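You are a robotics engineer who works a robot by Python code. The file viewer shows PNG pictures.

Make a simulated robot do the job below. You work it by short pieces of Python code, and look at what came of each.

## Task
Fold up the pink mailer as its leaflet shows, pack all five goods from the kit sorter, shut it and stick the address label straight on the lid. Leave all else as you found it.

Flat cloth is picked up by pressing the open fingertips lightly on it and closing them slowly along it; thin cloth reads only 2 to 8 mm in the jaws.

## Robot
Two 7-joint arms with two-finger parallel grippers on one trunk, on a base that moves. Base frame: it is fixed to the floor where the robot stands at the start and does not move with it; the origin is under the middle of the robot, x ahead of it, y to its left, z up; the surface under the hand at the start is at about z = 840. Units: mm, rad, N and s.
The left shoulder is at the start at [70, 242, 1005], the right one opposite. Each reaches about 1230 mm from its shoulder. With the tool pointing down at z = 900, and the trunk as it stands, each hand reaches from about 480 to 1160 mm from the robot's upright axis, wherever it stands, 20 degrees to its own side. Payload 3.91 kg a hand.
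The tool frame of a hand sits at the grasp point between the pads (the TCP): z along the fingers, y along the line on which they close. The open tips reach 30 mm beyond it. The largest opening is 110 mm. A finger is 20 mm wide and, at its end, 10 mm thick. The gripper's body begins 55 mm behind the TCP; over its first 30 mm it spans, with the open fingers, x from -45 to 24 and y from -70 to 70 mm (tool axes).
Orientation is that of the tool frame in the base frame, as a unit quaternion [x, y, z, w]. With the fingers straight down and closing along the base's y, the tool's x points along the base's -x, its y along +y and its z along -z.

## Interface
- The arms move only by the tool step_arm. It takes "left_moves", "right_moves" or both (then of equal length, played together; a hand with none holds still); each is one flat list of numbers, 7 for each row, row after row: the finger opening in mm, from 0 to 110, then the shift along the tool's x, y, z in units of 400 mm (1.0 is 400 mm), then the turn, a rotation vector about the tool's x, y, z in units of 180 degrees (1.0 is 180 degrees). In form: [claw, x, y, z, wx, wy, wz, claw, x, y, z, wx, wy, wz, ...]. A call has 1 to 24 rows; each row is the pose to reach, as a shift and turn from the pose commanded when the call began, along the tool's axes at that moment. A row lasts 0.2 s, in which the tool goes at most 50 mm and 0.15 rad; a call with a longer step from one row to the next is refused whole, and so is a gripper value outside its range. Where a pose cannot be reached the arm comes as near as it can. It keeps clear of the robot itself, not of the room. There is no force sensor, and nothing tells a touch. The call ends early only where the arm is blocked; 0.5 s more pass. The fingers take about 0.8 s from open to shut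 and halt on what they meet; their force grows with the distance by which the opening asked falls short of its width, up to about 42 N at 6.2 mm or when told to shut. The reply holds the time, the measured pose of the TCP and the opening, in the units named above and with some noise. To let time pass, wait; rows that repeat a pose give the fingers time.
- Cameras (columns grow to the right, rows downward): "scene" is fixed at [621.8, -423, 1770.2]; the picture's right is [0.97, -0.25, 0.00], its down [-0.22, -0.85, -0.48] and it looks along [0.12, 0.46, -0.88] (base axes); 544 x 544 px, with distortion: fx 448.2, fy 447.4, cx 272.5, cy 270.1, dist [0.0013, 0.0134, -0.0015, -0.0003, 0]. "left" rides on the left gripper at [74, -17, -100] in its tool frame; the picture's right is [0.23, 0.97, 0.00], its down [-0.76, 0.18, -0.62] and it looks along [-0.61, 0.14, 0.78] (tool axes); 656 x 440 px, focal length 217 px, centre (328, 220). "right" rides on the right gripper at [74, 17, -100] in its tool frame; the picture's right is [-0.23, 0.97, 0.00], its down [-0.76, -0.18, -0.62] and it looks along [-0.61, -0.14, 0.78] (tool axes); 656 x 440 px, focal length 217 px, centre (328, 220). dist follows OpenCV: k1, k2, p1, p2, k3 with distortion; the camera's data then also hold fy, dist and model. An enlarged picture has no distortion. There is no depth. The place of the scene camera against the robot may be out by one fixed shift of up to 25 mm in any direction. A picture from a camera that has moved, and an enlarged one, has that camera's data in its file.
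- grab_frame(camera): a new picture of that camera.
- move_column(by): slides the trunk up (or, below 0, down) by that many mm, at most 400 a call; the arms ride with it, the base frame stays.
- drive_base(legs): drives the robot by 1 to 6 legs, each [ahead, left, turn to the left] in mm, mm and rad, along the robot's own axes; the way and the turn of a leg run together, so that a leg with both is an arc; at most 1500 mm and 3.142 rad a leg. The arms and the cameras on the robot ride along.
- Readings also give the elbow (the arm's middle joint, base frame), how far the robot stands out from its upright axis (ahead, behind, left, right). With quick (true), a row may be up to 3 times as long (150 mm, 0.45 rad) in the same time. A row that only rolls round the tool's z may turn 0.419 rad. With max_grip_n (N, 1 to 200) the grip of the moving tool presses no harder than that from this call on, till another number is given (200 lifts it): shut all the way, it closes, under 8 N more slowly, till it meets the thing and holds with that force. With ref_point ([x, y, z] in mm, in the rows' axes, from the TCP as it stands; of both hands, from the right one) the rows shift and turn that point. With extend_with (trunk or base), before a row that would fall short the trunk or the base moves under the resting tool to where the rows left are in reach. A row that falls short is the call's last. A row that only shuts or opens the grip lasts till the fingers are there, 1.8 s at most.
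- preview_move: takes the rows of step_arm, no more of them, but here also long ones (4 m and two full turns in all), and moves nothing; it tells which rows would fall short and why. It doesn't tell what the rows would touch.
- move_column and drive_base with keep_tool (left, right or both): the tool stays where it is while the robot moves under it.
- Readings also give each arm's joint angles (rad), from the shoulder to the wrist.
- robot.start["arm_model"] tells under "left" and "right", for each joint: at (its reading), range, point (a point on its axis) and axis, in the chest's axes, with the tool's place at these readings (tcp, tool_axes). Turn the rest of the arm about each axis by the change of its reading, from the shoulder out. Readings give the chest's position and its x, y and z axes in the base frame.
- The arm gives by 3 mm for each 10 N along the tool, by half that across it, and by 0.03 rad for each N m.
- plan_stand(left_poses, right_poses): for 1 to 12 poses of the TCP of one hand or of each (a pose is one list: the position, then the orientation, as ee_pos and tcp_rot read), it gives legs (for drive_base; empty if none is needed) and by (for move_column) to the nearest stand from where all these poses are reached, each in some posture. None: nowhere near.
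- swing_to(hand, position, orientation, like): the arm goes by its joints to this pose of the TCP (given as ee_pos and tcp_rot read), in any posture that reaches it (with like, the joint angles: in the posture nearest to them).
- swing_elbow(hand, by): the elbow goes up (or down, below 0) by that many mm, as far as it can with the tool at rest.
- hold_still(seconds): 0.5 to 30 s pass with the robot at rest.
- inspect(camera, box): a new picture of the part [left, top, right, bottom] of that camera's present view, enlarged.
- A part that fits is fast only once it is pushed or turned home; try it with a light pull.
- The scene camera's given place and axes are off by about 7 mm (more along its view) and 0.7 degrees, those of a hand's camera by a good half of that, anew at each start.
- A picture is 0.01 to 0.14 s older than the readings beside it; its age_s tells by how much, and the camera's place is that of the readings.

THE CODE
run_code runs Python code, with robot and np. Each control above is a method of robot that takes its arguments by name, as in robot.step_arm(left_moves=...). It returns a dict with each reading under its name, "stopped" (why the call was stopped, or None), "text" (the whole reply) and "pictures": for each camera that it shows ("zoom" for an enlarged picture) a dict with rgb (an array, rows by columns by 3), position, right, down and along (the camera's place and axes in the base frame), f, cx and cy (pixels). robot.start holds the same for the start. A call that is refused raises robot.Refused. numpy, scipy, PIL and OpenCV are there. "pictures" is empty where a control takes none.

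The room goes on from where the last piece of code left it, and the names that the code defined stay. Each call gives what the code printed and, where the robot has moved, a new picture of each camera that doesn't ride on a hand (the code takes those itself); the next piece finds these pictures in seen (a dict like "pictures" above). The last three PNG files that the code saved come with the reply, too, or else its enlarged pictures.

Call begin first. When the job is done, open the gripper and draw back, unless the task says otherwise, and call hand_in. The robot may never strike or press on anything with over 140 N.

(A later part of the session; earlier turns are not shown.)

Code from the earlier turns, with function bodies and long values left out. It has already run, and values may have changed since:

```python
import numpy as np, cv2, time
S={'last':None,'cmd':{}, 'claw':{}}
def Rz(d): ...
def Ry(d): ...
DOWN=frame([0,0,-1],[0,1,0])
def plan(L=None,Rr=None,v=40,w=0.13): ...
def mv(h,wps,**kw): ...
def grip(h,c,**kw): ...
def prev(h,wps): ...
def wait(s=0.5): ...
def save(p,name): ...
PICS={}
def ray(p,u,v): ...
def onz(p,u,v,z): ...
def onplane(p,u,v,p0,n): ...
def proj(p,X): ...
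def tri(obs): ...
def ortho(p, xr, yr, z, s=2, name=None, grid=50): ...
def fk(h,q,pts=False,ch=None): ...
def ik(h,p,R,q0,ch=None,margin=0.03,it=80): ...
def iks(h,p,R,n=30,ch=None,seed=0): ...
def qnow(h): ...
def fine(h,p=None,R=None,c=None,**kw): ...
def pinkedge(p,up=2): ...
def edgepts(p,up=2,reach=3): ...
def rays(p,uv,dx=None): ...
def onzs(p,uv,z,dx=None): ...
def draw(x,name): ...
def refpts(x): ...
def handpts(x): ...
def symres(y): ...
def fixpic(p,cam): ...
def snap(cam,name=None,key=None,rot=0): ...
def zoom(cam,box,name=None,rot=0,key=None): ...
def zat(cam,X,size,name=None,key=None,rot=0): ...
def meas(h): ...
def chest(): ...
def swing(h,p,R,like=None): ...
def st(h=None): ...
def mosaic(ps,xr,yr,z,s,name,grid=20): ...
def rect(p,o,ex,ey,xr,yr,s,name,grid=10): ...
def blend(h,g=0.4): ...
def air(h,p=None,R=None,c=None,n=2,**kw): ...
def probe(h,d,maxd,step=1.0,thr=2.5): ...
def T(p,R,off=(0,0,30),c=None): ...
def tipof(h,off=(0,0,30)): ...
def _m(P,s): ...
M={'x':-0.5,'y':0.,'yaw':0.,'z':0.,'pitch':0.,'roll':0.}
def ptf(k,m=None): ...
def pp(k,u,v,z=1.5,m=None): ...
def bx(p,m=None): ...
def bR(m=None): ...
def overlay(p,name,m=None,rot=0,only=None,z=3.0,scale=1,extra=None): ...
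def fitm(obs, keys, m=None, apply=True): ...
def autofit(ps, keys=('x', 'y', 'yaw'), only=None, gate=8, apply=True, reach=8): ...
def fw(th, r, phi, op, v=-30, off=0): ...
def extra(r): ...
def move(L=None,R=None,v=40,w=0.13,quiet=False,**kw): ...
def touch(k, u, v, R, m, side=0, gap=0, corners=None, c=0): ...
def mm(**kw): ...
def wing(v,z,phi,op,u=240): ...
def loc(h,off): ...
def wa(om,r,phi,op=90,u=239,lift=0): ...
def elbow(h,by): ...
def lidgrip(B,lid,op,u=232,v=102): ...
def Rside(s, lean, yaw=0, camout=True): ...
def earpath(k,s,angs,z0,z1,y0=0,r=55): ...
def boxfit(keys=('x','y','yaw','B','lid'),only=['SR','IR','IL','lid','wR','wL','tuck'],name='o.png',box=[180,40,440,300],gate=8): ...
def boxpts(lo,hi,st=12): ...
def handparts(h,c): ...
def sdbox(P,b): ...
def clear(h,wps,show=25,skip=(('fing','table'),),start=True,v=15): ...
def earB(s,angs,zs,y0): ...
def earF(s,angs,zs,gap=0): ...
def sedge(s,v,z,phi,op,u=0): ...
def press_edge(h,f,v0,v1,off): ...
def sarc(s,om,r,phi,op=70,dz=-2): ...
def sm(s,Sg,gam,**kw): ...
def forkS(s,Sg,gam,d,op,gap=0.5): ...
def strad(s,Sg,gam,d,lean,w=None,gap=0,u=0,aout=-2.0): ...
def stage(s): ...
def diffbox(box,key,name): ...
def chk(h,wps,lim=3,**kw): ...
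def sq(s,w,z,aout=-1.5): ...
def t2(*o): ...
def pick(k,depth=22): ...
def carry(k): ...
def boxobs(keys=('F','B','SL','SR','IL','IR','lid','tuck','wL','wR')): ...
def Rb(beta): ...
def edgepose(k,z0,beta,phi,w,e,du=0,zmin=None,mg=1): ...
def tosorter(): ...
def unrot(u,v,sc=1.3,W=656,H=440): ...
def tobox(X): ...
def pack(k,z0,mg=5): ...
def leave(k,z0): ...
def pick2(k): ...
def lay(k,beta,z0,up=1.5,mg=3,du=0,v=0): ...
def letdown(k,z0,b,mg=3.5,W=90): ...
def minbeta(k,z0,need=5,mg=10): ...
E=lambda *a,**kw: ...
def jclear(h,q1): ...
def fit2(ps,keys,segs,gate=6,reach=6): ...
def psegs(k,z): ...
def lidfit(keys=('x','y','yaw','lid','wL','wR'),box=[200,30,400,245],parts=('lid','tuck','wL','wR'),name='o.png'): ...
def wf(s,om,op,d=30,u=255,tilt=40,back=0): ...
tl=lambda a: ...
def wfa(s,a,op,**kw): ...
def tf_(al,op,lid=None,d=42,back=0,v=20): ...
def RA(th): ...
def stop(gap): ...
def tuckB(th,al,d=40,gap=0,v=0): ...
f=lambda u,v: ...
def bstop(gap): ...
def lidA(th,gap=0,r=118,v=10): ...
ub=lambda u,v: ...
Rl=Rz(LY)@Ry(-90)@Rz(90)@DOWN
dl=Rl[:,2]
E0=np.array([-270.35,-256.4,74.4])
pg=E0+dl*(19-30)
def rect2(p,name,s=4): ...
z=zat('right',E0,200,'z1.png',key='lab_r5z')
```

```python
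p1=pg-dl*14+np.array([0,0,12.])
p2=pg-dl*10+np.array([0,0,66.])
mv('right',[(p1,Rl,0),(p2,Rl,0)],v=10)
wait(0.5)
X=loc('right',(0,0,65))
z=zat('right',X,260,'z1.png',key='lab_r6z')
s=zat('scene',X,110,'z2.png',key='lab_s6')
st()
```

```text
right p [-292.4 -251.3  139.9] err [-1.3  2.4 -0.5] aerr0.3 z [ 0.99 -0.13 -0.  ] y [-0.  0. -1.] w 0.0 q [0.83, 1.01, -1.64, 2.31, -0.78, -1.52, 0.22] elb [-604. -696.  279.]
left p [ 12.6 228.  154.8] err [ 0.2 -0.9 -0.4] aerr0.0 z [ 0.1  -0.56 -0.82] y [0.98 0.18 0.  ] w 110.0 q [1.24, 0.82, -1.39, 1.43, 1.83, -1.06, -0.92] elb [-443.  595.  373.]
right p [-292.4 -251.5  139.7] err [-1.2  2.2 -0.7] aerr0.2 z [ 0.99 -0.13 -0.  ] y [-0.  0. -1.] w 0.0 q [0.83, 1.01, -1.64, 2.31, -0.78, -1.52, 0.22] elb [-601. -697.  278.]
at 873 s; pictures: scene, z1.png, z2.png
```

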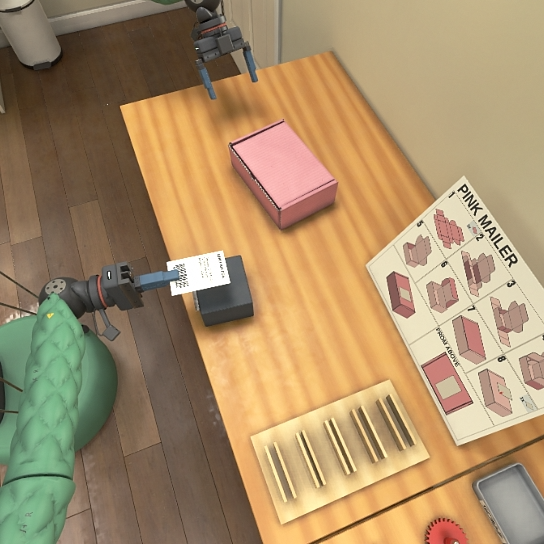

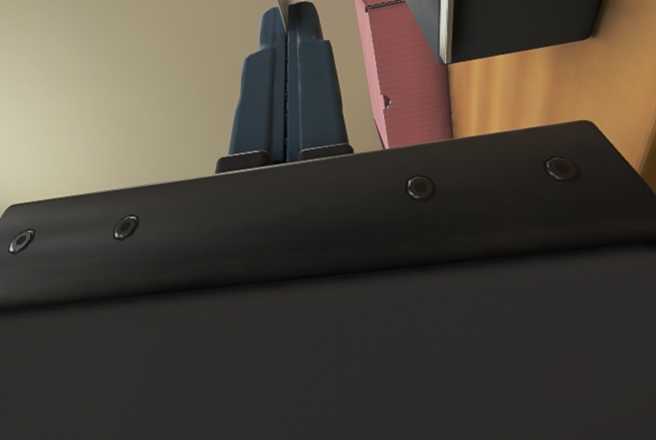

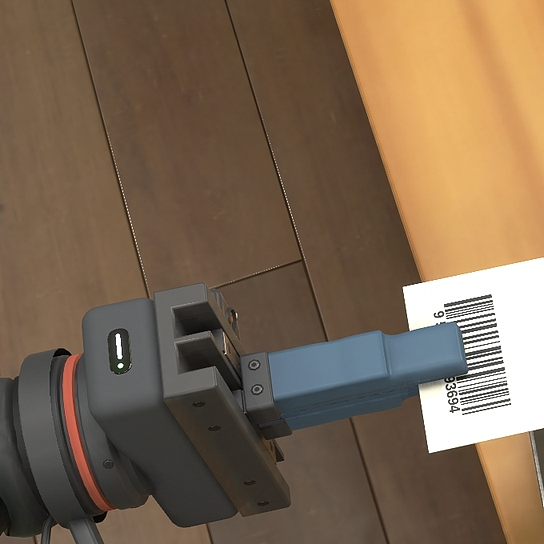

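```python
print({k:(type(v).__name__) for k,v in S.items()})
print(loc('right',(0,0,0)), loc('right',(0,0,65)), tipof('right'))
X=np.array([-292.4,-251.5,139.7])+dl*68
z=zat('right',X,260,'z1.png',key='lab_r6z')
s=zat('scene',X,90,'z2.png',key='lab_s6')
```

```text
{'last': 'dict', 'cmd': 'dict', 'claw': 'dict', 'strict': 'bool'}
[-384.8 -172.2  139.7] [-322.9 -192.1  139.6] [-262.63010082 -255.48814618  139.63964229]
at 873 s; pictures: z1.png, z2.png
```

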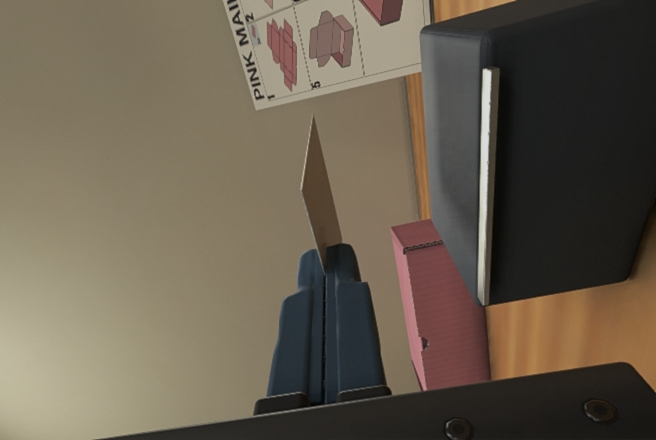

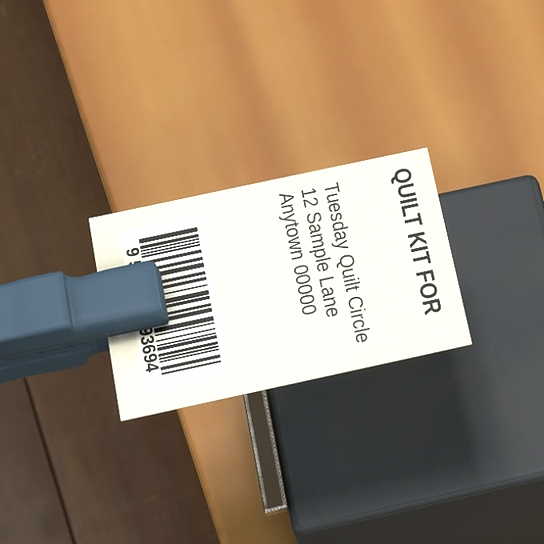

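```python
print(S['last'].keys())
print(S['cmd'])
z=PICS['lab_r6z']; s=PICS['lab_s6']
NR=tri([(s,121,420),(z,301,189)]); FR=tri([(s,471,344),(z,314,115)])
print(NR,FR)
pm=np.array([-292.4,-251.5,139.7])
zz=(NR[0][2]+FR[0][2])/2
C4=[onz(s,u,v,zz) for u,v in ((121,420),(471,344),(427,148),(89,217))]
for c in C4: print(np.round(c,1), np.round(Rl.T@(c-pm),1))
d=(C4[1]+C4[2]-C4[0]-C4[3]); print('yaw',np.degrees(np.arctan2(d[1],d[0])), np.linalg.norm(d)/2)
b=zoom('scene',[215,110,350,245],'z3.png',key='box_z2')
```

```text
dict_keys(['stopped', 'text', 't', 'left_ee_pos', 'left_tcp_rot', 'left_gripper_width', 'left_joint angles', 'left_elbow', 'right_ee_pos', 'right_tcp_rot', 'right_gripper_width', 'right_joint angles', 'right_elbow', 'trunk travel left (down, up)', 'robot x, y, heading', 'stands out', 'chest position', 'chest axes', 'pictures'])
{'left': (array([ 12.39179818, 228.90934919, 155.2       ]), array([[-0.14378857,  0.98413976,  0.10389309],
       [ 0.80590371,  0.17737709, -0.56485094],
       [-0.57432052,  0.00250872, -0.81862668]])), 'right': (array([-291.17509441, -253.69529247,  140.4       ]), array([[-0.1287956 , -0.        ,  0.99167116],
       [-0.99167116,  0.        , -0.1287956 ],
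       [-0.        , -1.        , -0.        ]]))}
(array([-285.40295177, -290.98844732,  139.6028874 ]), [1.0, 1.0]) (array([-173.01063055, -305.26094794,  138.39030959]), [1.1, 1.1])
[-285.2 -291.8  139. ] [39.   0.7 12.3]
[-173.  -306.8  139. ] [ 39.4   0.7 125.5]
[-163.1 -231.8  139. ] [-36.2   0.7 125.7]
[-275.4 -216.2  139. ] [-37.2   0.7  12.3]
yaw -7.769479170112456 113.2839191825824
at 873 s; pictures: z3.png
```

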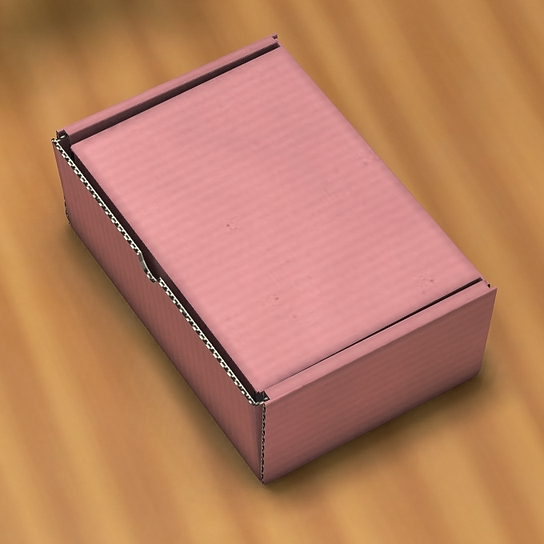

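```python
b=PICS['box_z2']
LC={}
for nm,(u,v),zz in (('FL',(71,147),82),('BL',(280,45),85),('BR',(483,279),85),('FR',(259,392),82),('oFR',(265,404),85),('oBR',(496,288),87),('oBL',(276,36),87),('oFL',(57,131),87)):
    X=onz(b,u,v,zz); LC[nm]=X; print(nm,np.round(X,1),np.round(tobox(X),1))
def ang(a,b_): d=LC[b_]-LC[a]; return np.degrees(np.arctan2(d[1],d[0]))
print(ang('FL','BL'),ang('FR','BR'),ang('FR','FL')-90,ang('BR','BL')-90,ang('oFR','oBR'),ang('oFL','oBL'),ang('oBR','oBL')-90)
rect(b,bx((0,0,84)),bR()[:,0],bR()[:,1],(-110,110),(-140,140),3,'rb.png',grid=20)
```

```text
FL [-39.7  79.1  82. ] [-77.4 108.2  82. ]
BL [111.8 109.6  85. ] [ 77.1 111.3  85. ]
BR [ 151.2 -110.1   85. ] [  76.8 -111.8   85. ]
FR [  -0.7 -135.6   82. ] [ -77.2 -110.    82. ]
oFR [  -1.5 -146.6   85. ] [ -79.9 -120.7   85. ]
oBR [ 154.4 -120.3   87. ] [  78.2 -122.5   87. ]
oBL [111.5 115.9  87. ] [ 78.  117.6  87. ]
oFL [-44.6  90.   87. ] [-80.3 119.9  87. ]
11.39319597683125 9.55705680557117 10.294923178126538 10.16468562783217 9.566045123600734 9.423532004218112 10.287399781896227
at 873 s; pictures: rb.png
```

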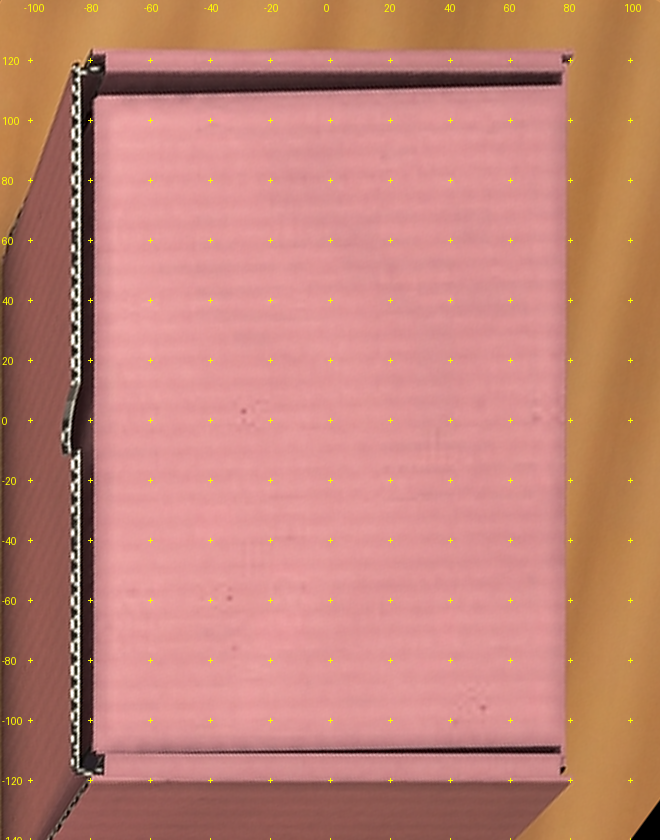

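```python
def labpose(gap,tilt=7,du=0,dv=0,dyaw=0):
    R=Rz(M['yaw']+0.37+dyaw)@Ry(-90+tilt)@Rz(90)@DOWN
    far=np.array(bx((56.6+du,-20+dv,84.6+gap)))
    return far-R@np.array([1.5,1.6,125.6]),R
ph,Rh=labpose(22)
pmid=np.array([-200,-150,155.]); Rmid=Rz(2)@Ry(-87)@Rz(90)@DOWN
pa,_=labpose(40)
wps=[(pmid,Rmid,0),(pa,Rh,0),(ph,Rh,0)]
print(ph,Rh[:,2]); prev('right',wps); clear('right',wps)
mv('right',wps[:1],v=18,w=0.05)
mv('right',wps[1:2],v=18,w=0.05)
st()
```

```text
[ -7.6594985  -44.74440381 123.49486337] [ 0.97558084  0.18272898 -0.12186934]
every row is in reach
Traceback (most recent call last):
  File "code125", line 9, in <module>
    print(ph,Rh[:,2]); prev('right',wps); clear('right',wps)
                                          ~~~~~^^^^^^^^^^^^^
  File "code49", line 19, in clear
    if start: rows=plan(wps if h=='left' else None,wps if h=='right' else None,v,0.1)[h]
                   ~~~~^^^^^^^^^^^^^^^^^^^^^^^^^^^^^^^^^^^^^^^^^^^^^^^^^^^^^^^^^^^^^^
  File "code124", line 5, in ang
    def ang(a,b_): d=LC[b_]-LC[a]; return np.degrees(np.arctan2(d[1],d[0]))
                     ~~^^^^
TypeError: unhashable type: 'numpy.ndarray'
at 873 s; pictures: scene
```

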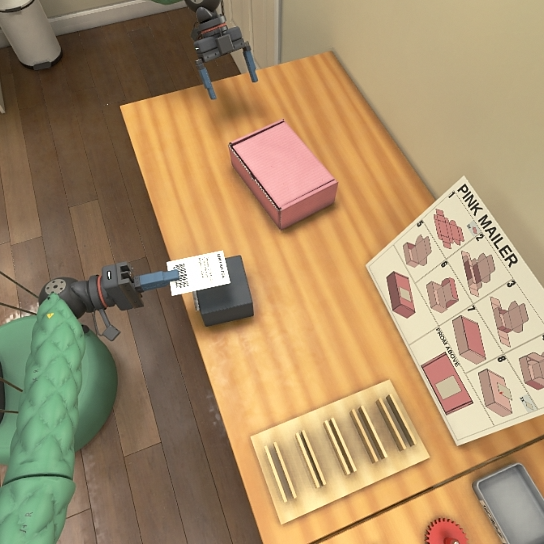

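```python
import dis,types,io
G=globals()
mine={'a','b','c','p','z','s','r','n','ex','ey','c0','hs','H','src','dst','lab','im','pz','cs','X','d','pm','zz','NR','FR','LC','pre','pg','dl','wps','ph','pa','ang','f','u','v','nm','Rb_','Rl','R20','LY','E0','p1','p2','C4','z2','Rh','Rmid','pmid'}
def gl(co):
    out=set(i.argval for i in dis.get_instructions(co) if i.opname=='LOAD_GLOBAL')
    for k in co.co_consts:
        if isinstance(k,types.CodeType): out|=gl(k)
    return out
for k,fn in list(G.items()):
    if isinstance(fn,types.FunctionType) and fn.__globals__ is G:
        hit=gl(fn.__code__)&mine
        if hit: print(k,hit)
for fn in (plan,st):
    ins=list(dis.get_instructions(fn.__code__))
    for j,i in enumerate(ins):
        if i.argval=='ang': print(fn.__name__,[ (q.argrepr or q.opname) for q in ins[max(0,j-8):j+14]])
```

```text
ang {'LC'}
plan {'ang'}
st {'ang'}
move {'ang'}
rect2 {'n', 'c0', 'ex', 'ey'}
plan ['1e-06', '-', 'CALL', 'CALL', 'int + NULL', 'np', 'ceil', 'PUSH_NULL', 'ang + NULL', 'R0', 'R', 'CALL', 'w', '/', '1e-06', '-', 'CALL', 'CALL', 'CALL', 'm', 'to L11', 'END_FOR']
st ['p, pc', '-', 'round + NULL|self', '1', 'CALL', "'aerr%.1f'", 'np', 'degrees + NULL|self', 'ang + NULL', 'R, Rc', 'CALL', 'CALL', '%', "'z'", 'R', 'None', 'None', 'BUILD_SLICE', '2', 'BUILD_TUPLE', 'BINARY_SUBSCR', 'round + NULL|self']
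at 873 s; pictures: none, as the robot has not moved
```

```python
def ang(Ra,Rb2): return float(np.arccos(np.clip((np.trace(np.asarray(Ra).T@np.asarray(Rb2))-1)/2,-1,1)))
st()
print(clear('right',wps))
mv('right',wps[:1],v=18,w=0.05)
mv('right',wps[1:2],v=18,w=0.05)
st()
```

```text
left p [ 12.6 228.  154.8] err [ 0.2 -0.9 -0.4] aerr0.0 z [ 0.1  -0.56 -0.82] y [0.98 0.18 0.  ] w 110.0 q [1.24, 0.82, -1.39, 1.43, 1.83, -1.06, -0.92] elb [-443.  595.  373.]
right p [-292.4 -251.5  139.7] err [-1.2  2.2 -0.7] aerr0.2 z [ 0.99 -0.13 -0.  ] y [-0.  0. -1.] w 0.0 q [0.83, 1.01, -1.64, 2.31, -0.78, -1.52, 0.22] elb [-601. -697.  278.]
clear {} of 27
26
right p [-201.5 -149.1  155. ] err [-1.5  0.9  0. ] aerr0.3 z [ 1.    0.04 -0.05] y [-0.05 -0.   -1.  ] w 0.0 q [0.96, 0.83, -1.61, 2.18, -0.62, -1.35, 0.14] elb [-516. -635.  268.]
right p [ -9.8 -41.6 140.3] err [-2.1  3.2 -1.2] aerr0.5 z [ 0.97  0.19 -0.13] y [-0.12 -0.03 -0.99] w 0.0 q [1.09, 0.58, -1.57, 1.75, -0.42, -1.0, 0.13] elb [-413. -523.  278.]
left p [ 12.6 229.7 154.4] err [ 0.2  0.8 -0.8] aerr0.2 z [ 0.11 -0.57 -0.82] y [0.98 0.18 0.  ] w 110.0 q [1.24, 0.82, -1.4, 1.44, 1.83, -1.05, -0.92] elb [-443.  596.  375.]
right p [ -9.8 -41.6 140.3] err [-2.1  3.2 -1.2] aerr0.5 z [ 0.97  0.19 -0.13] y [-0.12 -0.03 -0.99] w 0.0 q [1.09, 0.58, -1.57, 1.75, -0.42, -1.0, 0.13] elb [-413. -523.  278.]
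at 878 s; pictures: scene
```

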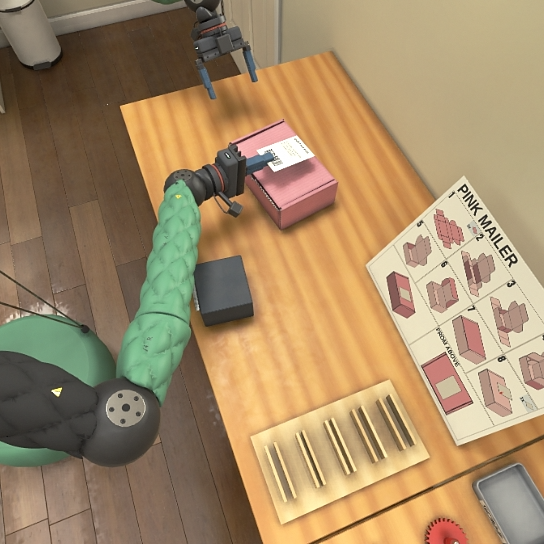

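```python
RL=Rz(M['yaw'])@DOWN
def lt(u,v,z,R=None):
    R=RL if R is None else R
    return np.array(bx((u,v,z)))-R[:,2]*29.5
w1=[(np.array([50,130,215.]),Rside(1,15,10),0),(lt(56,-20,175),RL,0)]
prev('left',w1); print(clear('left',w1))
print(np.round(Rside(1,15,10),2))
```

```text
every row is in reach
clear {} of 24
90
[[-0.33  0.94  0.09]
 [ 0.91  0.35 -0.24]
 [-0.26 -0.   -0.97]]
at 878 s; pictures: scene
```

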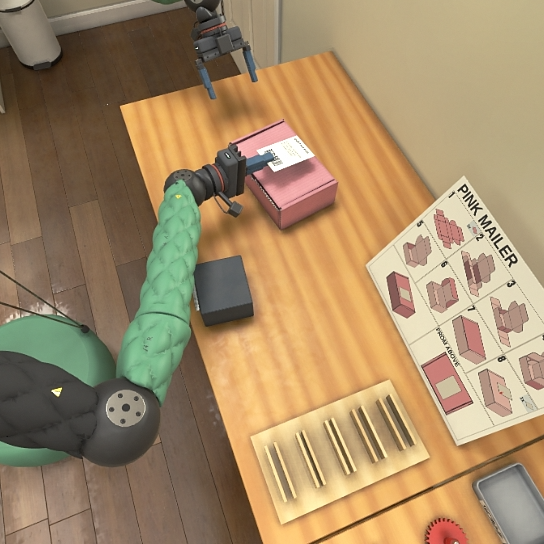

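```python
Rc=S['cmd']['left'][1]
w1=[(np.array([40,150,220.]),blend(Rc,RL,0.45) if False else Rz(40)@Rside(1,18,10),0),(lt(56,-20,180),RL,0)]
prev('left',w1); print(clear('left',w1))
mv('left',w1,v=25,w=0.1)
air('left',lt(56,-20,180),RL)
air('right',pa,Rh)
st()
p=snap('left','l1.png','pl_l1',rot=180)
s=zoom('scene',[215,110,350,245],'z2.png',key='pl_s1')
```

```text
every row is in reach
clear {} of 23
93
left p [113.5 -23.3 209. ] err [-0.9  0.1 -0.5] aerr0.3 z [-0.  0. -1.] y [-0.18  0.98  0.  ] w 0.0 q [1.5, 0.19, -1.59, 0.94, 1.52, -1.49, 0.94] elb [-290.  292.  449.]
left p [115.4 -23.2 209.4] err [ 1.1  0.3 -0.1] aerr0.3 z [-0.  0. -1.] y [-0.18  0.98  0.  ] w 0.0 q [1.5, 0.19, -1.59, 0.93, 1.52, -1.49, 0.93] elb [-291.  291.  452.]
right p [-10.3 -44.6 141. ] err [-2.7  0.1 -0.5] aerr0.3 z [ 0.98  0.18 -0.12] y [-0.12 -0.02 -0.99] w 0.0 q [1.1, 0.57, -1.57, 1.75, -0.42, -1.02, 0.13] elb [-410. -524.  276.]
left p [115.2 -23.3 209.6] err [0.8 0.1 0.1] aerr0.3 z [-0.  0. -1.] y [-0.18  0.98  0.  ] w 0.0 q [1.5, 0.19, -1.59, 0.93, 1.52, -1.49, 0.93] elb [-291.  291.  452.]
right p [-10.3 -44.6 141. ] err [-2.7  0.1 -0.5] aerr0.3 z [ 0.98  0.18 -0.12] y [-0.12 -0.02 -0.99] w 0.0 q [1.1, 0.57, -1.57, 1.75, -0.42, -1.02, 0.13] elb [-410. -524.  276.]
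at 887 s; pictures: scene, l1.png, z2.png
```

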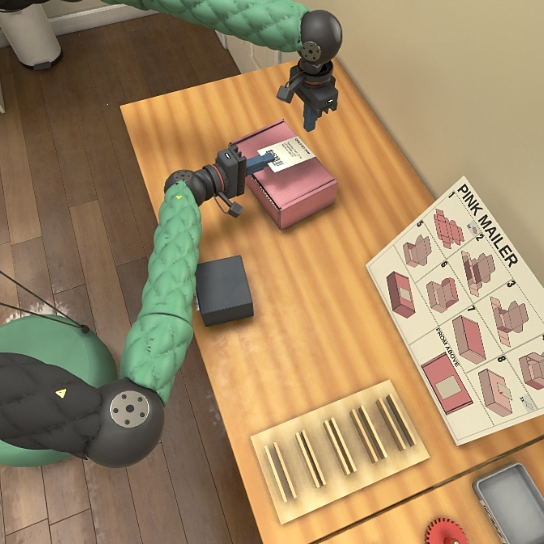

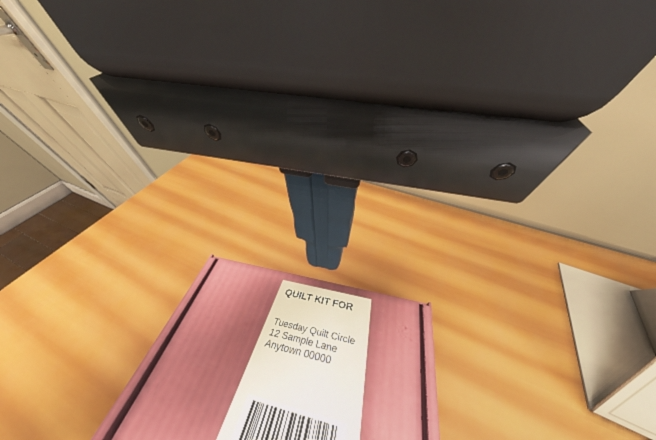

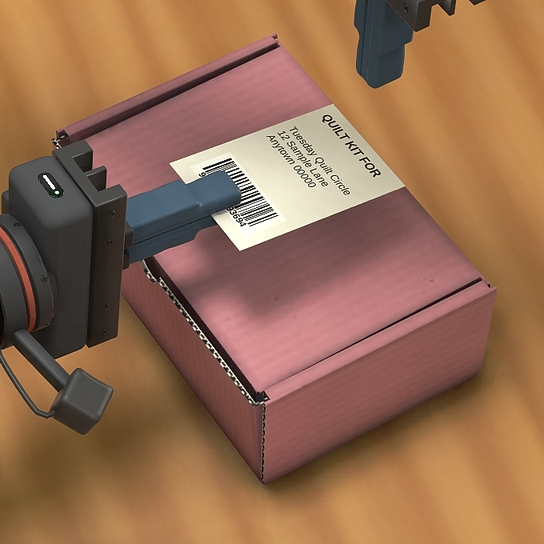

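```python
p12,_=labpose(12)
mv('right',[(p12,Rh,0)],v=8)
air('right',p12,Rh)
wait(0.5); st()
l=zat('left',bx((30,-10,90)),300,'l1.png',key='pl_l2')
s=zoom('scene',[225,115,335,225],'z2.png',key='pl_s2')
r_=zat('right',bx((0,-20,90)),260,'z3.png',key='pl_r2')
```

```text
right p [ -9.2 -45.7 113.4] err [-1.5 -0.9 -0.1] aerr0.3 z [ 0.98  0.18 -0.12] y [-0.12 -0.02 -0.99] w 0.0 q [1.07, 0.56, -1.57, 1.72, -0.46, -1.0, 0.16] elb [-418. -517.  262.]
right p [ -6.8 -45.7 113.3] err [ 0.8 -0.9 -0.2] aerr0.3 z [ 0.97  0.19 -0.12] y [-0.12 -0.02 -0.99] w 0.0 q [1.07, 0.56, -1.57, 1.72, -0.47, -0.99, 0.16] elb [-417. -517.  261.]
left p [115.2 -23.2 209.6] err [0.9 0.2 0.1] aerr0.3 z [-0.  0. -1.] y [-0.18  0.98  0.  ] w 0.0 q [1.5, 0.19, -1.59, 0.93, 1.52, -1.49, 0.93] elb [-291.  291.  452.]
right p [ -6.8 -45.7 113.3] err [ 0.8 -0.9 -0.2] aerr0.3 z [ 0.97  0.19 -0.12] y [-0.12 -0.02 -0.99] w 0.0 q [1.07, 0.56, -1.57, 1.72, -0.47, -0.99, 0.16] elb [-417. -517.  261.]
at 890 s; pictures: scene, l1.png, z2.png, z3.png
```

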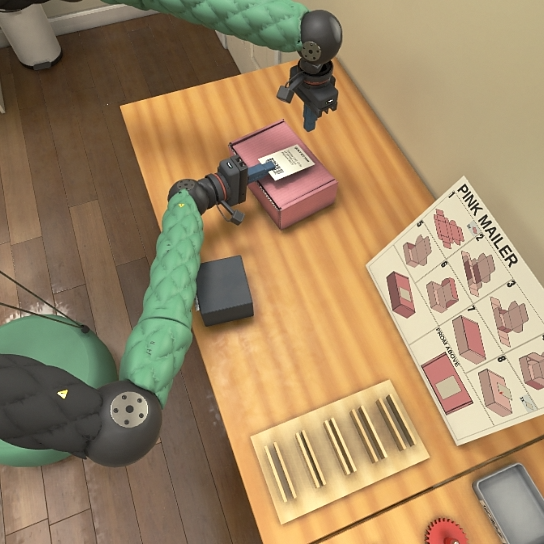

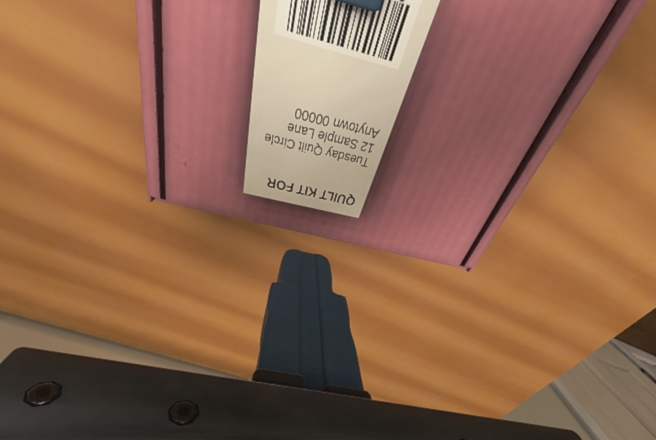

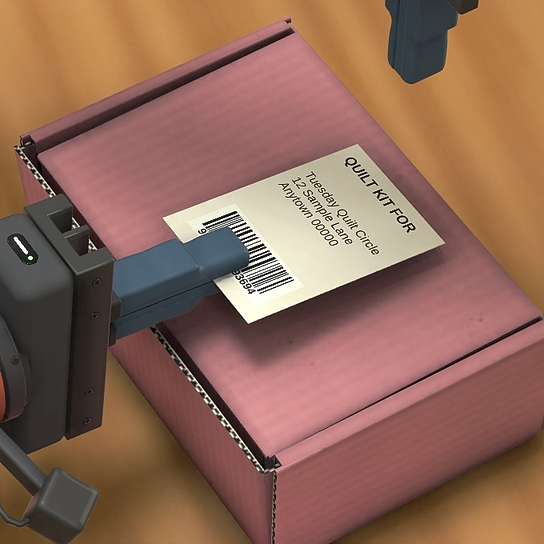

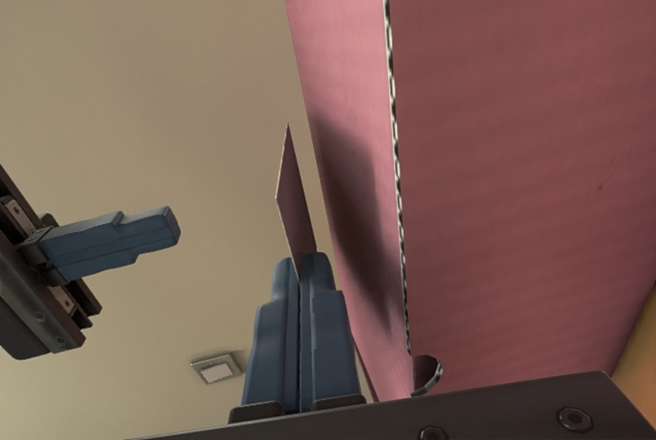

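```python
l=PICS['pl_l2']; s=PICS['pl_s2']; r_=PICS['pl_r2']
def tb(obs):
    X,e=tri(obs); return np.round(tobox(X),1),e
print('FL',tb([(l,359,217),(s,359,144)]))
print('FR',tb([(l,244,193),(s,446,243)]), tb([(l,244,193),(s,446,243),(r_,288,123)]))
print('NR',tb([(s,247,323),(r_,276,197)]))
print('NL',np.round(tobox(onz(s,163,217,111)),1))
print('boxBL',tb([(l,469,270),(s,290,19)]))
print('lidBL',tb([(l,461,265),(s,294,32)]))
# lid back edge from right camera
for uv in ((286,0),(305,112),(330,230)):
    print(np.round(tobox(onplane(r_,*uv,np.array(bx((76,0,0))),bR()[:,0])),1))
# front wall top
for uv in ((386,0),(397,170),(409,340)):
    print('F',np.round(tobox(onplane(r_,*uv,np.array(bx((-84,0,0))),bR()[:,0])),1))
# label edges from left cam on its plane
pc,Rc=S['cmd']['right']
for uv in ((244,193),(260,0),(359,217),(440,0)):
    print('lab',np.round(tobox(onplane(l,*uv,np.array([-6.8,-45.7,113.3]),Rc[:,1])),1))
for uv in ((163,198),(155,0),(464,266),(618,0)):
    print('lid',np.round(tobox(onz(l,*uv,85)),1))
```

```text
FL (array([55.9, 18. , 97.6]), [0.5, 0.5])
FR (array([ 56.8, -58. ,  98.6]), [1.1, 1.1]) (array([ 57.6, -56.8,  96.3]), [1.9, 0.8, 1.3])
NR (array([-56.6, -57.7, 110.2]), [0.2, 0.2])
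NL [-57.2  17.7 111. ]
boxBL (array([ 82.7, 123.9,  80.1]), [0.3, 0.3])
lidBL (array([ 81. , 116.9,  77.7]), [0.4, 0.4])
[  76.  -106.2   82.3]
[ 76.  -55.5  83.8]
[76.  21.6 82.6]
F [-84.  -96.2  81.3]
F [-84.  -66.3  81.2]
F [-84.  -12.5  80.7]
lab [ 58.1 -58.4  97.9]
lab [-28.7 -60.4 108.6]
lab [56.2 17.6 98.1]
lab [-46.2  15.9 110.7]
lid [  78.  -112.7   85. ]
lid [ -19.2 -113.1   85. ]
lid [ 78.6 114.3  85. ]
lid [-70.7 108.3  85. ]
at 890 s; pictures: none, as the robot has not moved
```

```python
p3,_=labpose(2.5)
move(L=[(lt(54,-20,125),RL,0)],R=[(p3,Rh,0)],v=6)
wait(0.5); st()
r_=zat('right',bx((20,-35,88)),130,'z3.png',key='pl_r3')
l=zat('left',bx((20,-10,90)),300,'l1.png',key='pl_l3',rot=180)
s=zoom('scene',[225,115,335,225],'z2.png',key='pl_s3')
```

```text
left p [113.1 -24.5 155. ] err [ 0.7 -0.7  0.5] aerr0.3 z [-0.  0. -1.] y [-0.18  0.98  0.  ] w 0.0 q [1.44, 0.18, -1.59, 0.9, 1.48, -1.45, 0.92] elb [-291.  283.  418.]
right p [ -7.1 -44.5 103.2] err [ 0.5  0.2 -0.8] aerr0.3 z [ 0.97  0.19 -0.12] y [-0.12 -0.02 -0.99] w 0.0 q [1.06, 0.56, -1.58, 1.7, -0.48, -0.99, 0.18] elb [-419. -517.  258.]
left p [114.2 -23.2 155.5] err [1.8 0.6 1. ] aerr0.3 z [-0.  0. -1.] y [-0.18  0.98  0.  ] w 0.0 q [1.44, 0.18, -1.59, 0.9, 1.49, -1.45, 0.92] elb [-291.  283.  418.]
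right p [ -7.2 -44.6 103.6] err [ 0.4  0.1 -0.4] aerr0.3 z [ 0.97  0.19 -0.12] y [-0.12 -0.02 -0.99] w 0.0 q [1.06, 0.56, -1.58, 1.7, -0.48, -0.99, 0.18] elb [-419. -517.  258.]
at 893 s; pictures: scene, z3.png, l1.png, z2.png
```

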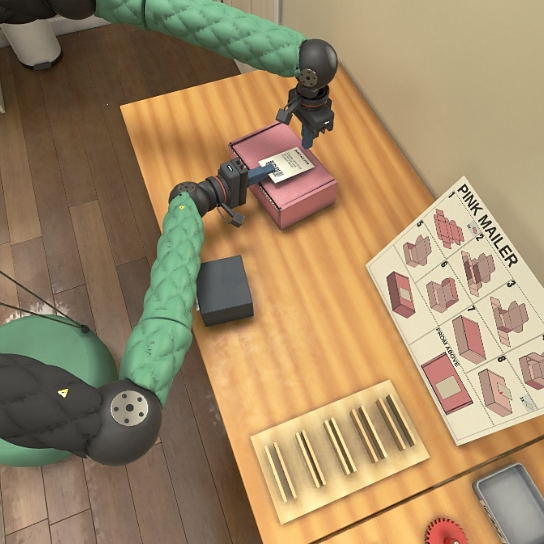

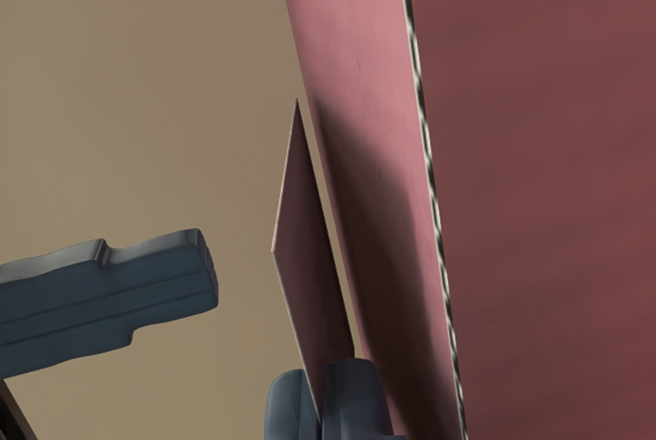

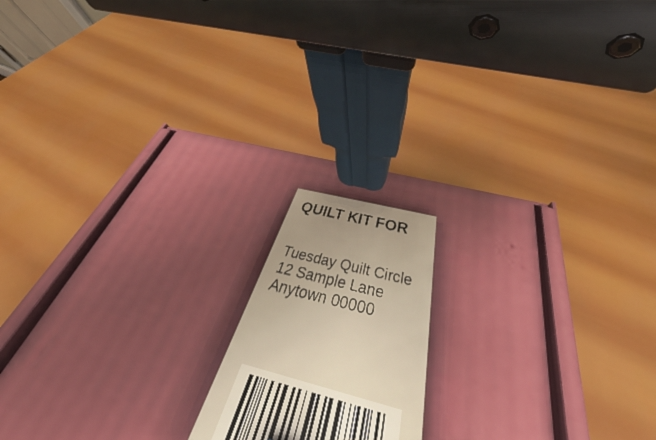

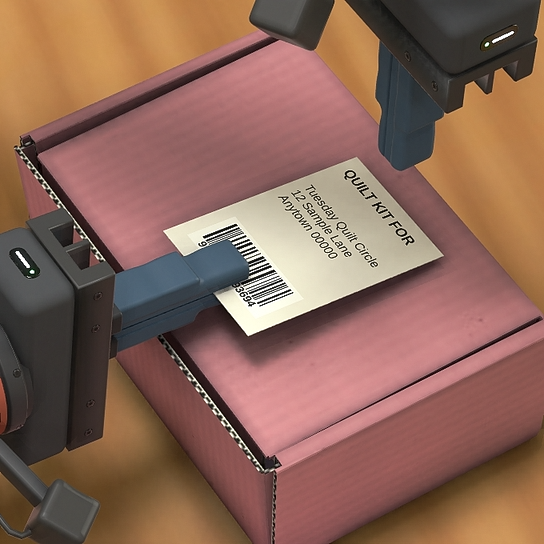

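```python
r_=PICS['pl_r3']
print([np.round(tobox(onplane(r_,*uv,np.array(bx((57,0,0))),bR()[:,0])),1) for uv in ((297,99),(354,355),(315,95))])
print([np.round(tobox(onplane(r_,*uv,np.array(bx((76,0,0))),bR()[:,0])),1) for uv in ((287,0),(306,100),(363,345))])
p4,_=labpose(-1.5)
mv('right',[(p4,Rh,0)],v=2)
wait(0.5); st()
r_=zat('right',bx((20,-35,88)),130,'z3.png',key='pl_r4')
l=zat('left',bx((20,-10,90)),300,'l1.png',key='pl_l4',rot=180)
s=zoom('scene',[225,115,335,225],'z2.png',key='pl_s4')
```

```text
[array([ 57. , -56.8,  87.5]), array([57. , 23.2, 87.9]), array([ 57. , -56.6,  82.5])]
[array([ 76. , -77.7,  83.3]), array([ 76. , -52.5,  84.1]), array([76. , 30.4, 83. ])]
right p [ -7.5 -44.1  98.5] err [ 0.2  0.7 -1.5] aerr0.3 z [ 0.97  0.19 -0.12] y [-0.12 -0.02 -0.99] w 0.0 q [1.06, 0.56, -1.58, 1.7, -0.49, -0.98, 0.18] elb [-419. -513.  255.]
left p [114.2 -23.2 155.5] err [1.8 0.6 1. ] aerr0.3 z [-0.  0. -1.] y [-0.18  0.98  0.  ] w 0.0 q [1.44, 0.18, -1.59, 0.9, 1.49, -1.45, 0.92] elb [-291.  283.  418.]
right p [ -7.6 -44.1  98.5] err [ 0.1  0.7 -1.5] aerr0.3 z [ 0.97  0.19 -0.12] y [-0.12 -0.02 -0.99] w 0.0 q [1.06, 0.56, -1.58, 1.7, -0.49, -0.98, 0.18] elb [-419. -513.  255.]
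at 894 s; pictures: scene, z3.png, l1.png, z2.png
```

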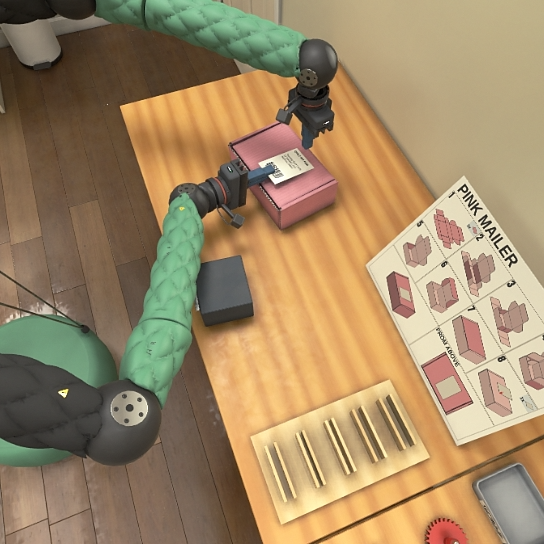

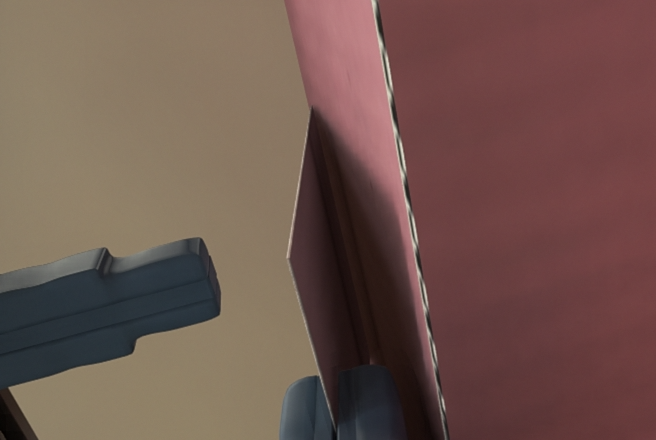

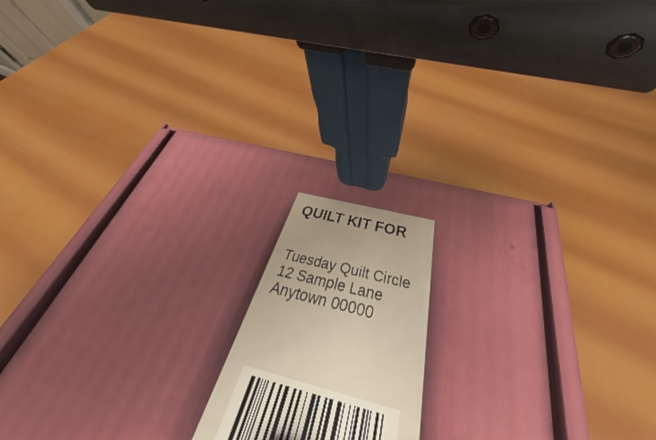

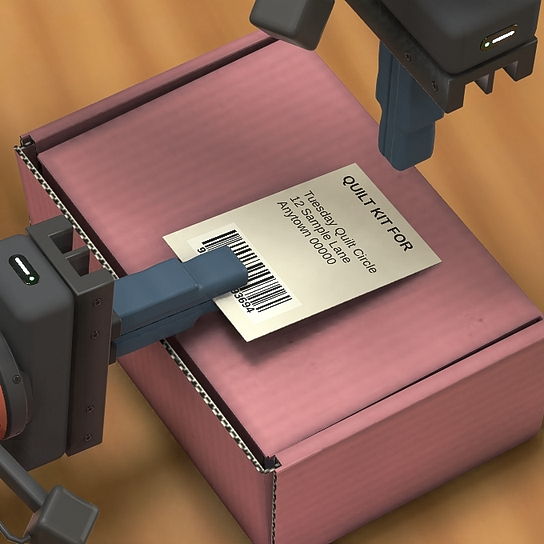

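```python
mv('left',[(lt(51,-20,93),RL,0)],v=8)
air('left',lt(51,-20,93),RL)
for zt in (89,87,85.5,84):
    mv('left',[(lt(51,-20,zt),RL,0)],v=2)
wait(0.4); st()
r_=zat('right',bx((20,-35,88)),130,'z3.png',key='pl_r5')
l=zat('left',bx((20,-10,90)),300,'l1.png',key='pl_l5',rot=180)
s=zoom('scene',[225,115,335,225],'z2.png',key='pl_s5')
```

```text
left p [110.5 -25.  122.6] err [ 1.  -0.7  0.1] aerr0.5 z [ 0.   -0.01 -1.  ] y [-0.18  0.98 -0.01] w 0.0 q [1.42, 0.18, -1.63, 0.9, 1.51, -1.4, 0.92] elb [-294.  283.  410.]
left p [109.2 -23.5 122.7] err [-0.2  0.8  0.2] aerr0.2 z [ 0. -0. -1.] y [-0.18  0.98 -0.  ] w 0.0 q [1.42, 0.18, -1.63, 0.9, 1.5, -1.4, 0.92] elb [-290.  285.  408.]
left p [110.3 -23.5 118.5] err [0.9 0.8 0. ] aerr0.2 z [ 0. -0. -1.] y [-0.18  0.98 -0.  ] w 0.0 q [1.42, 0.18, -1.63, 0.89, 1.5, -1.4, 0.92] elb [-293.  280.  403.]
left p [109.8 -24.6 117.6] err [ 0.4 -0.3  1.1] aerr0.2 z [ 0. -0. -1.] y [-0.18  0.98 -0.  ] w 0.0 q [1.41, 0.18, -1.63, 0.89, 1.5, -1.4, 0.92] elb [-292.  280.  402.]
left p [109.8 -24.4 117.3] err [ 0.4 -0.1  2.3] aerr0.2 z [ 0. -0. -1.] y [-0.18  0.98 -0.  ] w 0.0 q [1.41, 0.18, -1.63, 0.89, 1.5, -1.4, 0.92] elb [-294.  281.  399.]
left p [109.8 -24.3 117.2] err [0.3 0.  3.7] aerr0.3 z [ 0. -0. -1.] y [-0.18  0.98 -0.  ] w 0.0 q [1.41, 0.18, -1.63, 0.89, 1.5, -1.4, 0.92] elb [-294.  281.  399.]
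Traceback (most recent call last):
  File "code134", line 5, in <module>
    wait(0.4); st()
    ~~~~^^^^^
Refused: 0.4 is not a number from 0.5 to 30
at 899 s; pictures: scene
```

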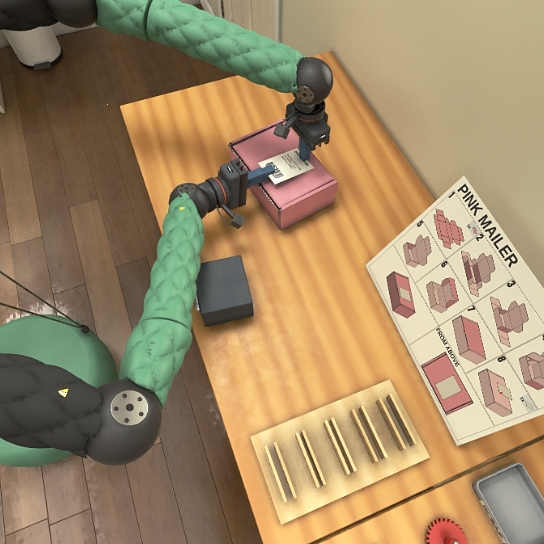

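```python
wait(0.5); st()
r_=zat('right',bx((20,-35,88)),130,'z3.png',key='pl_r5')
l=zat('left',bx((20,-10,90)),300,'l1.png',key='pl_l5',rot=180)
s=zoom('scene',[225,115,335,225],'z2.png',key='pl_s5')
```

```text
left p [109.8 -24.3 117.1] err [0.3 0.  3.6] aerr0.3 z [ 0. -0. -1.] y [-0.18  0.98 -0.  ] w 0.0 q [1.41, 0.18, -1.63, 0.89, 1.5, -1.4, 0.92] elb [-294.  281.  403.]
right p [ -7.7 -44.1  98.4] err [ 0.   0.7 -1.6] aerr0.3 z [ 0.97  0.19 -0.12] y [-0.12 -0.02 -0.99] w 0.0 q [1.06, 0.56, -1.58, 1.7, -0.49, -0.99, 0.18] elb [-415. -515.  254.]
at 899 s; pictures: scene, z3.png, l1.png, z2.png
```

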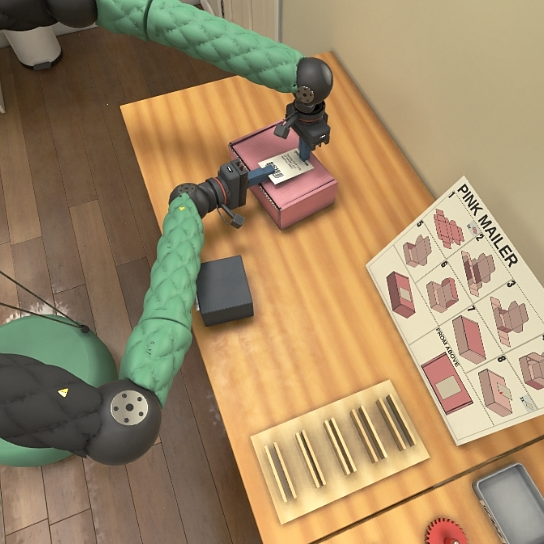

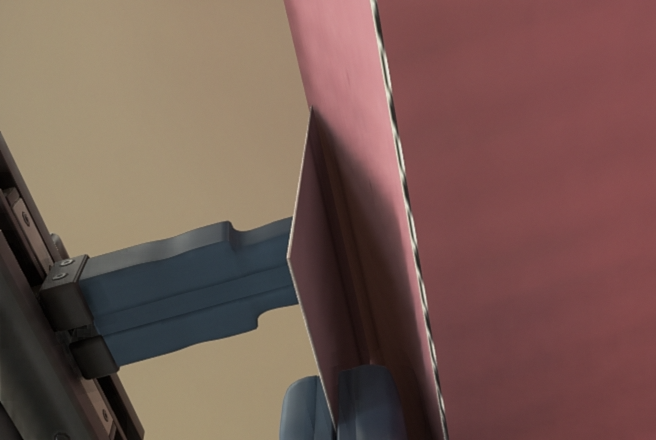

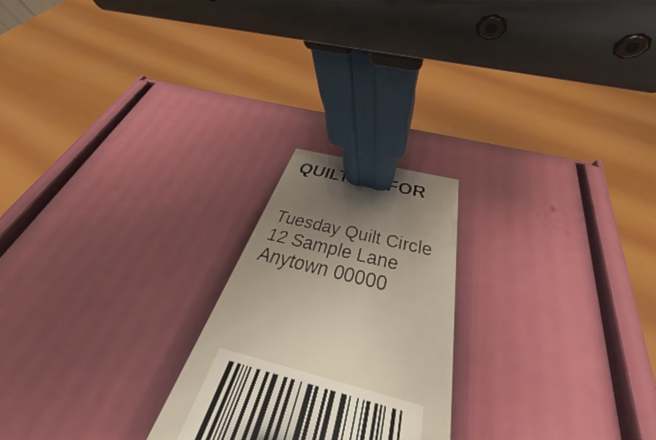

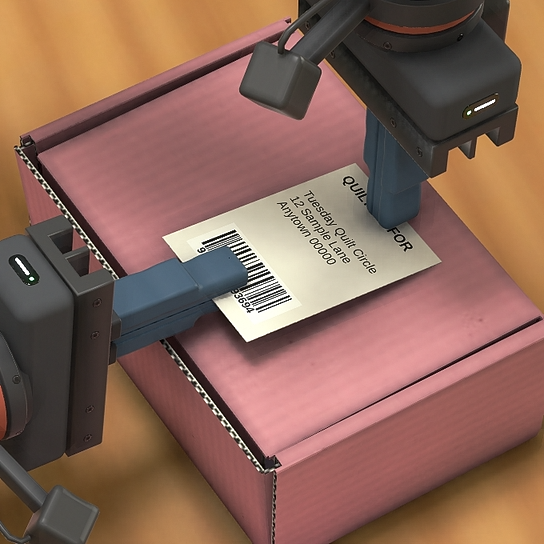

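```python
up=np.array([0,0,1.])
mv('right',[(p4+up*1.5,Rh,5)],v=2)
wait(0.5); st()
r_=zat('right',bx((0,-35,88)),160,'z3.png',key='pl_r6')
mv('right',[(p4+up*1.5-Rh[:,2]*10,Rh,5)],v=2.5)
s=zoom('scene',[225,115,335,225],'z2.png',key='pl_s6')
l=zat('left',bx((20,-10,90)),300,'l1.png',key='pl_l6',rot=180)
st()
```

```text
right p [ -8.  -45.8 101.4] err [-0.3 -1.1 -0.1] aerr0.1 z [ 0.98  0.18 -0.12] y [-0.12 -0.02 -0.99] w 4.3 q [1.06, 0.56, -1.58, 1.7, -0.48, -0.99, 0.18] elb [-415. -515.  256.]
left p [109.7 -24.4 117.1] err [ 0.3 -0.1  3.6] aerr0.2 z [ 0. -0. -1.] y [-0.18  0.98 -0.  ] w 0.0 q [1.41, 0.18, -1.63, 0.89, 1.5, -1.4, 0.92] elb [-294.  281.  403.]
right p [ -8.1 -45.8 101.3] err [-0.4 -1.1 -0.2] aerr0.1 z [ 0.98  0.18 -0.12] y [-0.12 -0.02 -0.99] w 4.3 q [1.06, 0.56, -1.58, 1.7, -0.48, -0.99, 0.18] elb [-415. -515.  256.]
right p [-18.4 -46.1 101.6] err [-1.   0.5 -1.1] aerr0.1 z [ 0.98  0.18 -0.12] y [-0.12 -0.02 -0.99] w 4.3 q [1.05, 0.57, -1.58, 1.73, -0.48, -1.0, 0.18] elb [-420. -519.  254.]
left p [109.7 -24.4 117.1] err [ 0.3 -0.1  3.6] aerr0.3 z [ 0. -0. -1.] y [-0.18  0.98 -0.  ] w 0.0 q [1.41, 0.18, -1.63, 0.89, 1.5, -1.4, 0.92] elb [-294.  281.  403.]
right p [-18.4 -46.1 101.6] err [-1.   0.5 -1.1] aerr0.1 z [ 0.98  0.18 -0.12] y [-0.12 -0.02 -0.99] w 4.3 q [1.05, 0.57, -1.58, 1.73, -0.48, -1.0, 0.18] elb [-420. -519.  254.]
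at 902 s; pictures: scene, z3.png, z2.png, l1.png
```

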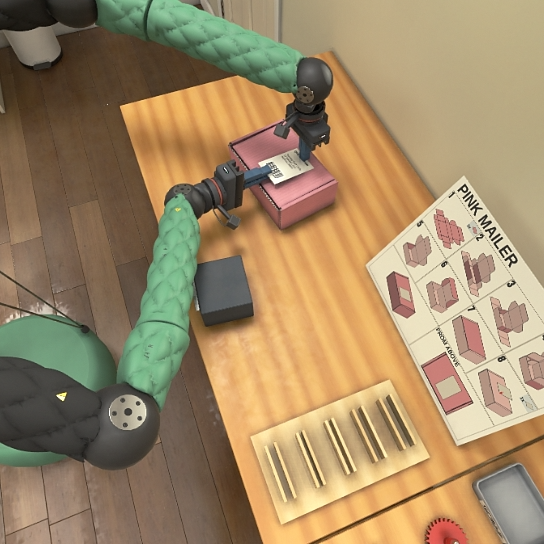

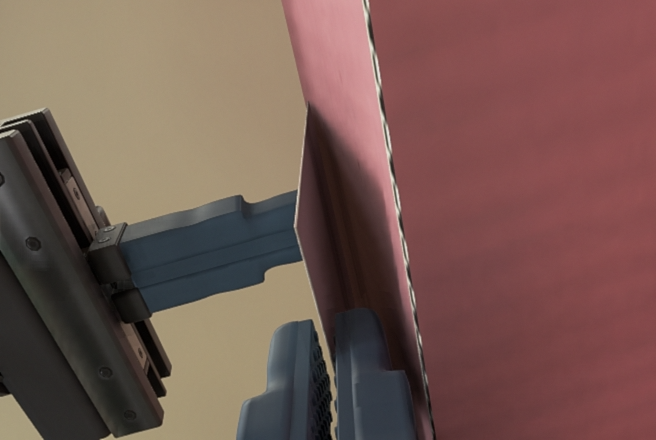

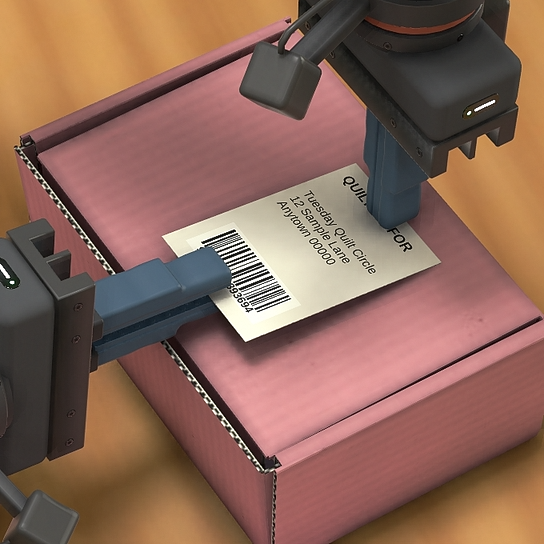

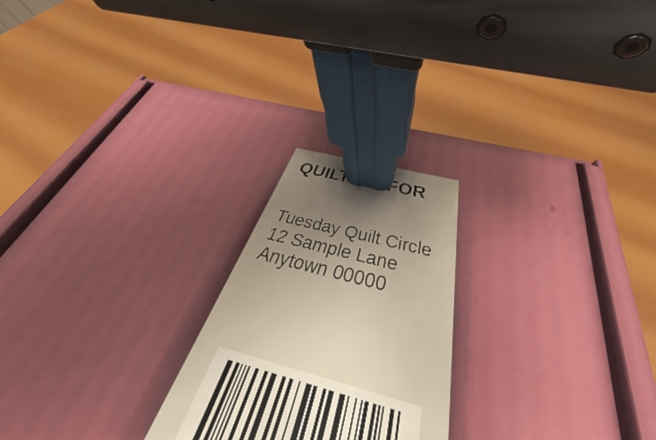

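```python
mv('right',[(p4+up*1.5-Rh[:,2]*24,Rh,5)],v=2.5)
wait(0.5); st()
r_=zat('right',bx((0,-35,88)),160,'z3.png',key='pl_r7')
s=zoom('scene',[225,115,335,225],'z2.png',key='pl_s7')
l=zat('left',bx((20,-10,90)),300,'l1.png',key='pl_l7',rot=180)
```

```text
right p [-31.7 -47.7 104.1] err [-0.6  1.4 -0.3] aerr0.1 z [ 0.98  0.18 -0.12] y [-0.12 -0.02 -0.99] w 4.2 q [1.04, 0.58, -1.58, 1.76, -0.48, -1.02, 0.17] elb [-427. -528.  253.]
left p [109.9 -24.1 116.1] err [0.4 0.2 2.6] aerr0.3 z [-0. -0. -1.] y [-0.18  0.98 -0.  ] w 0.0 q [1.41, 0.17, -1.63, 0.88, 1.5, -1.4, 0.91] elb [-293.  281.  399.]
right p [-31.4 -47.5 103.8] err [-0.4  1.6 -0.6] aerr0.1 z [ 0.98  0.18 -0.12] y [-0.12 -0.02 -0.99] w 4.2 q [1.04, 0.58, -1.58, 1.76, -0.49, -1.02, 0.17] elb [-427. -528.  253.]
at 904 s; pictures: scene, z3.png, z2.png, l1.png
```

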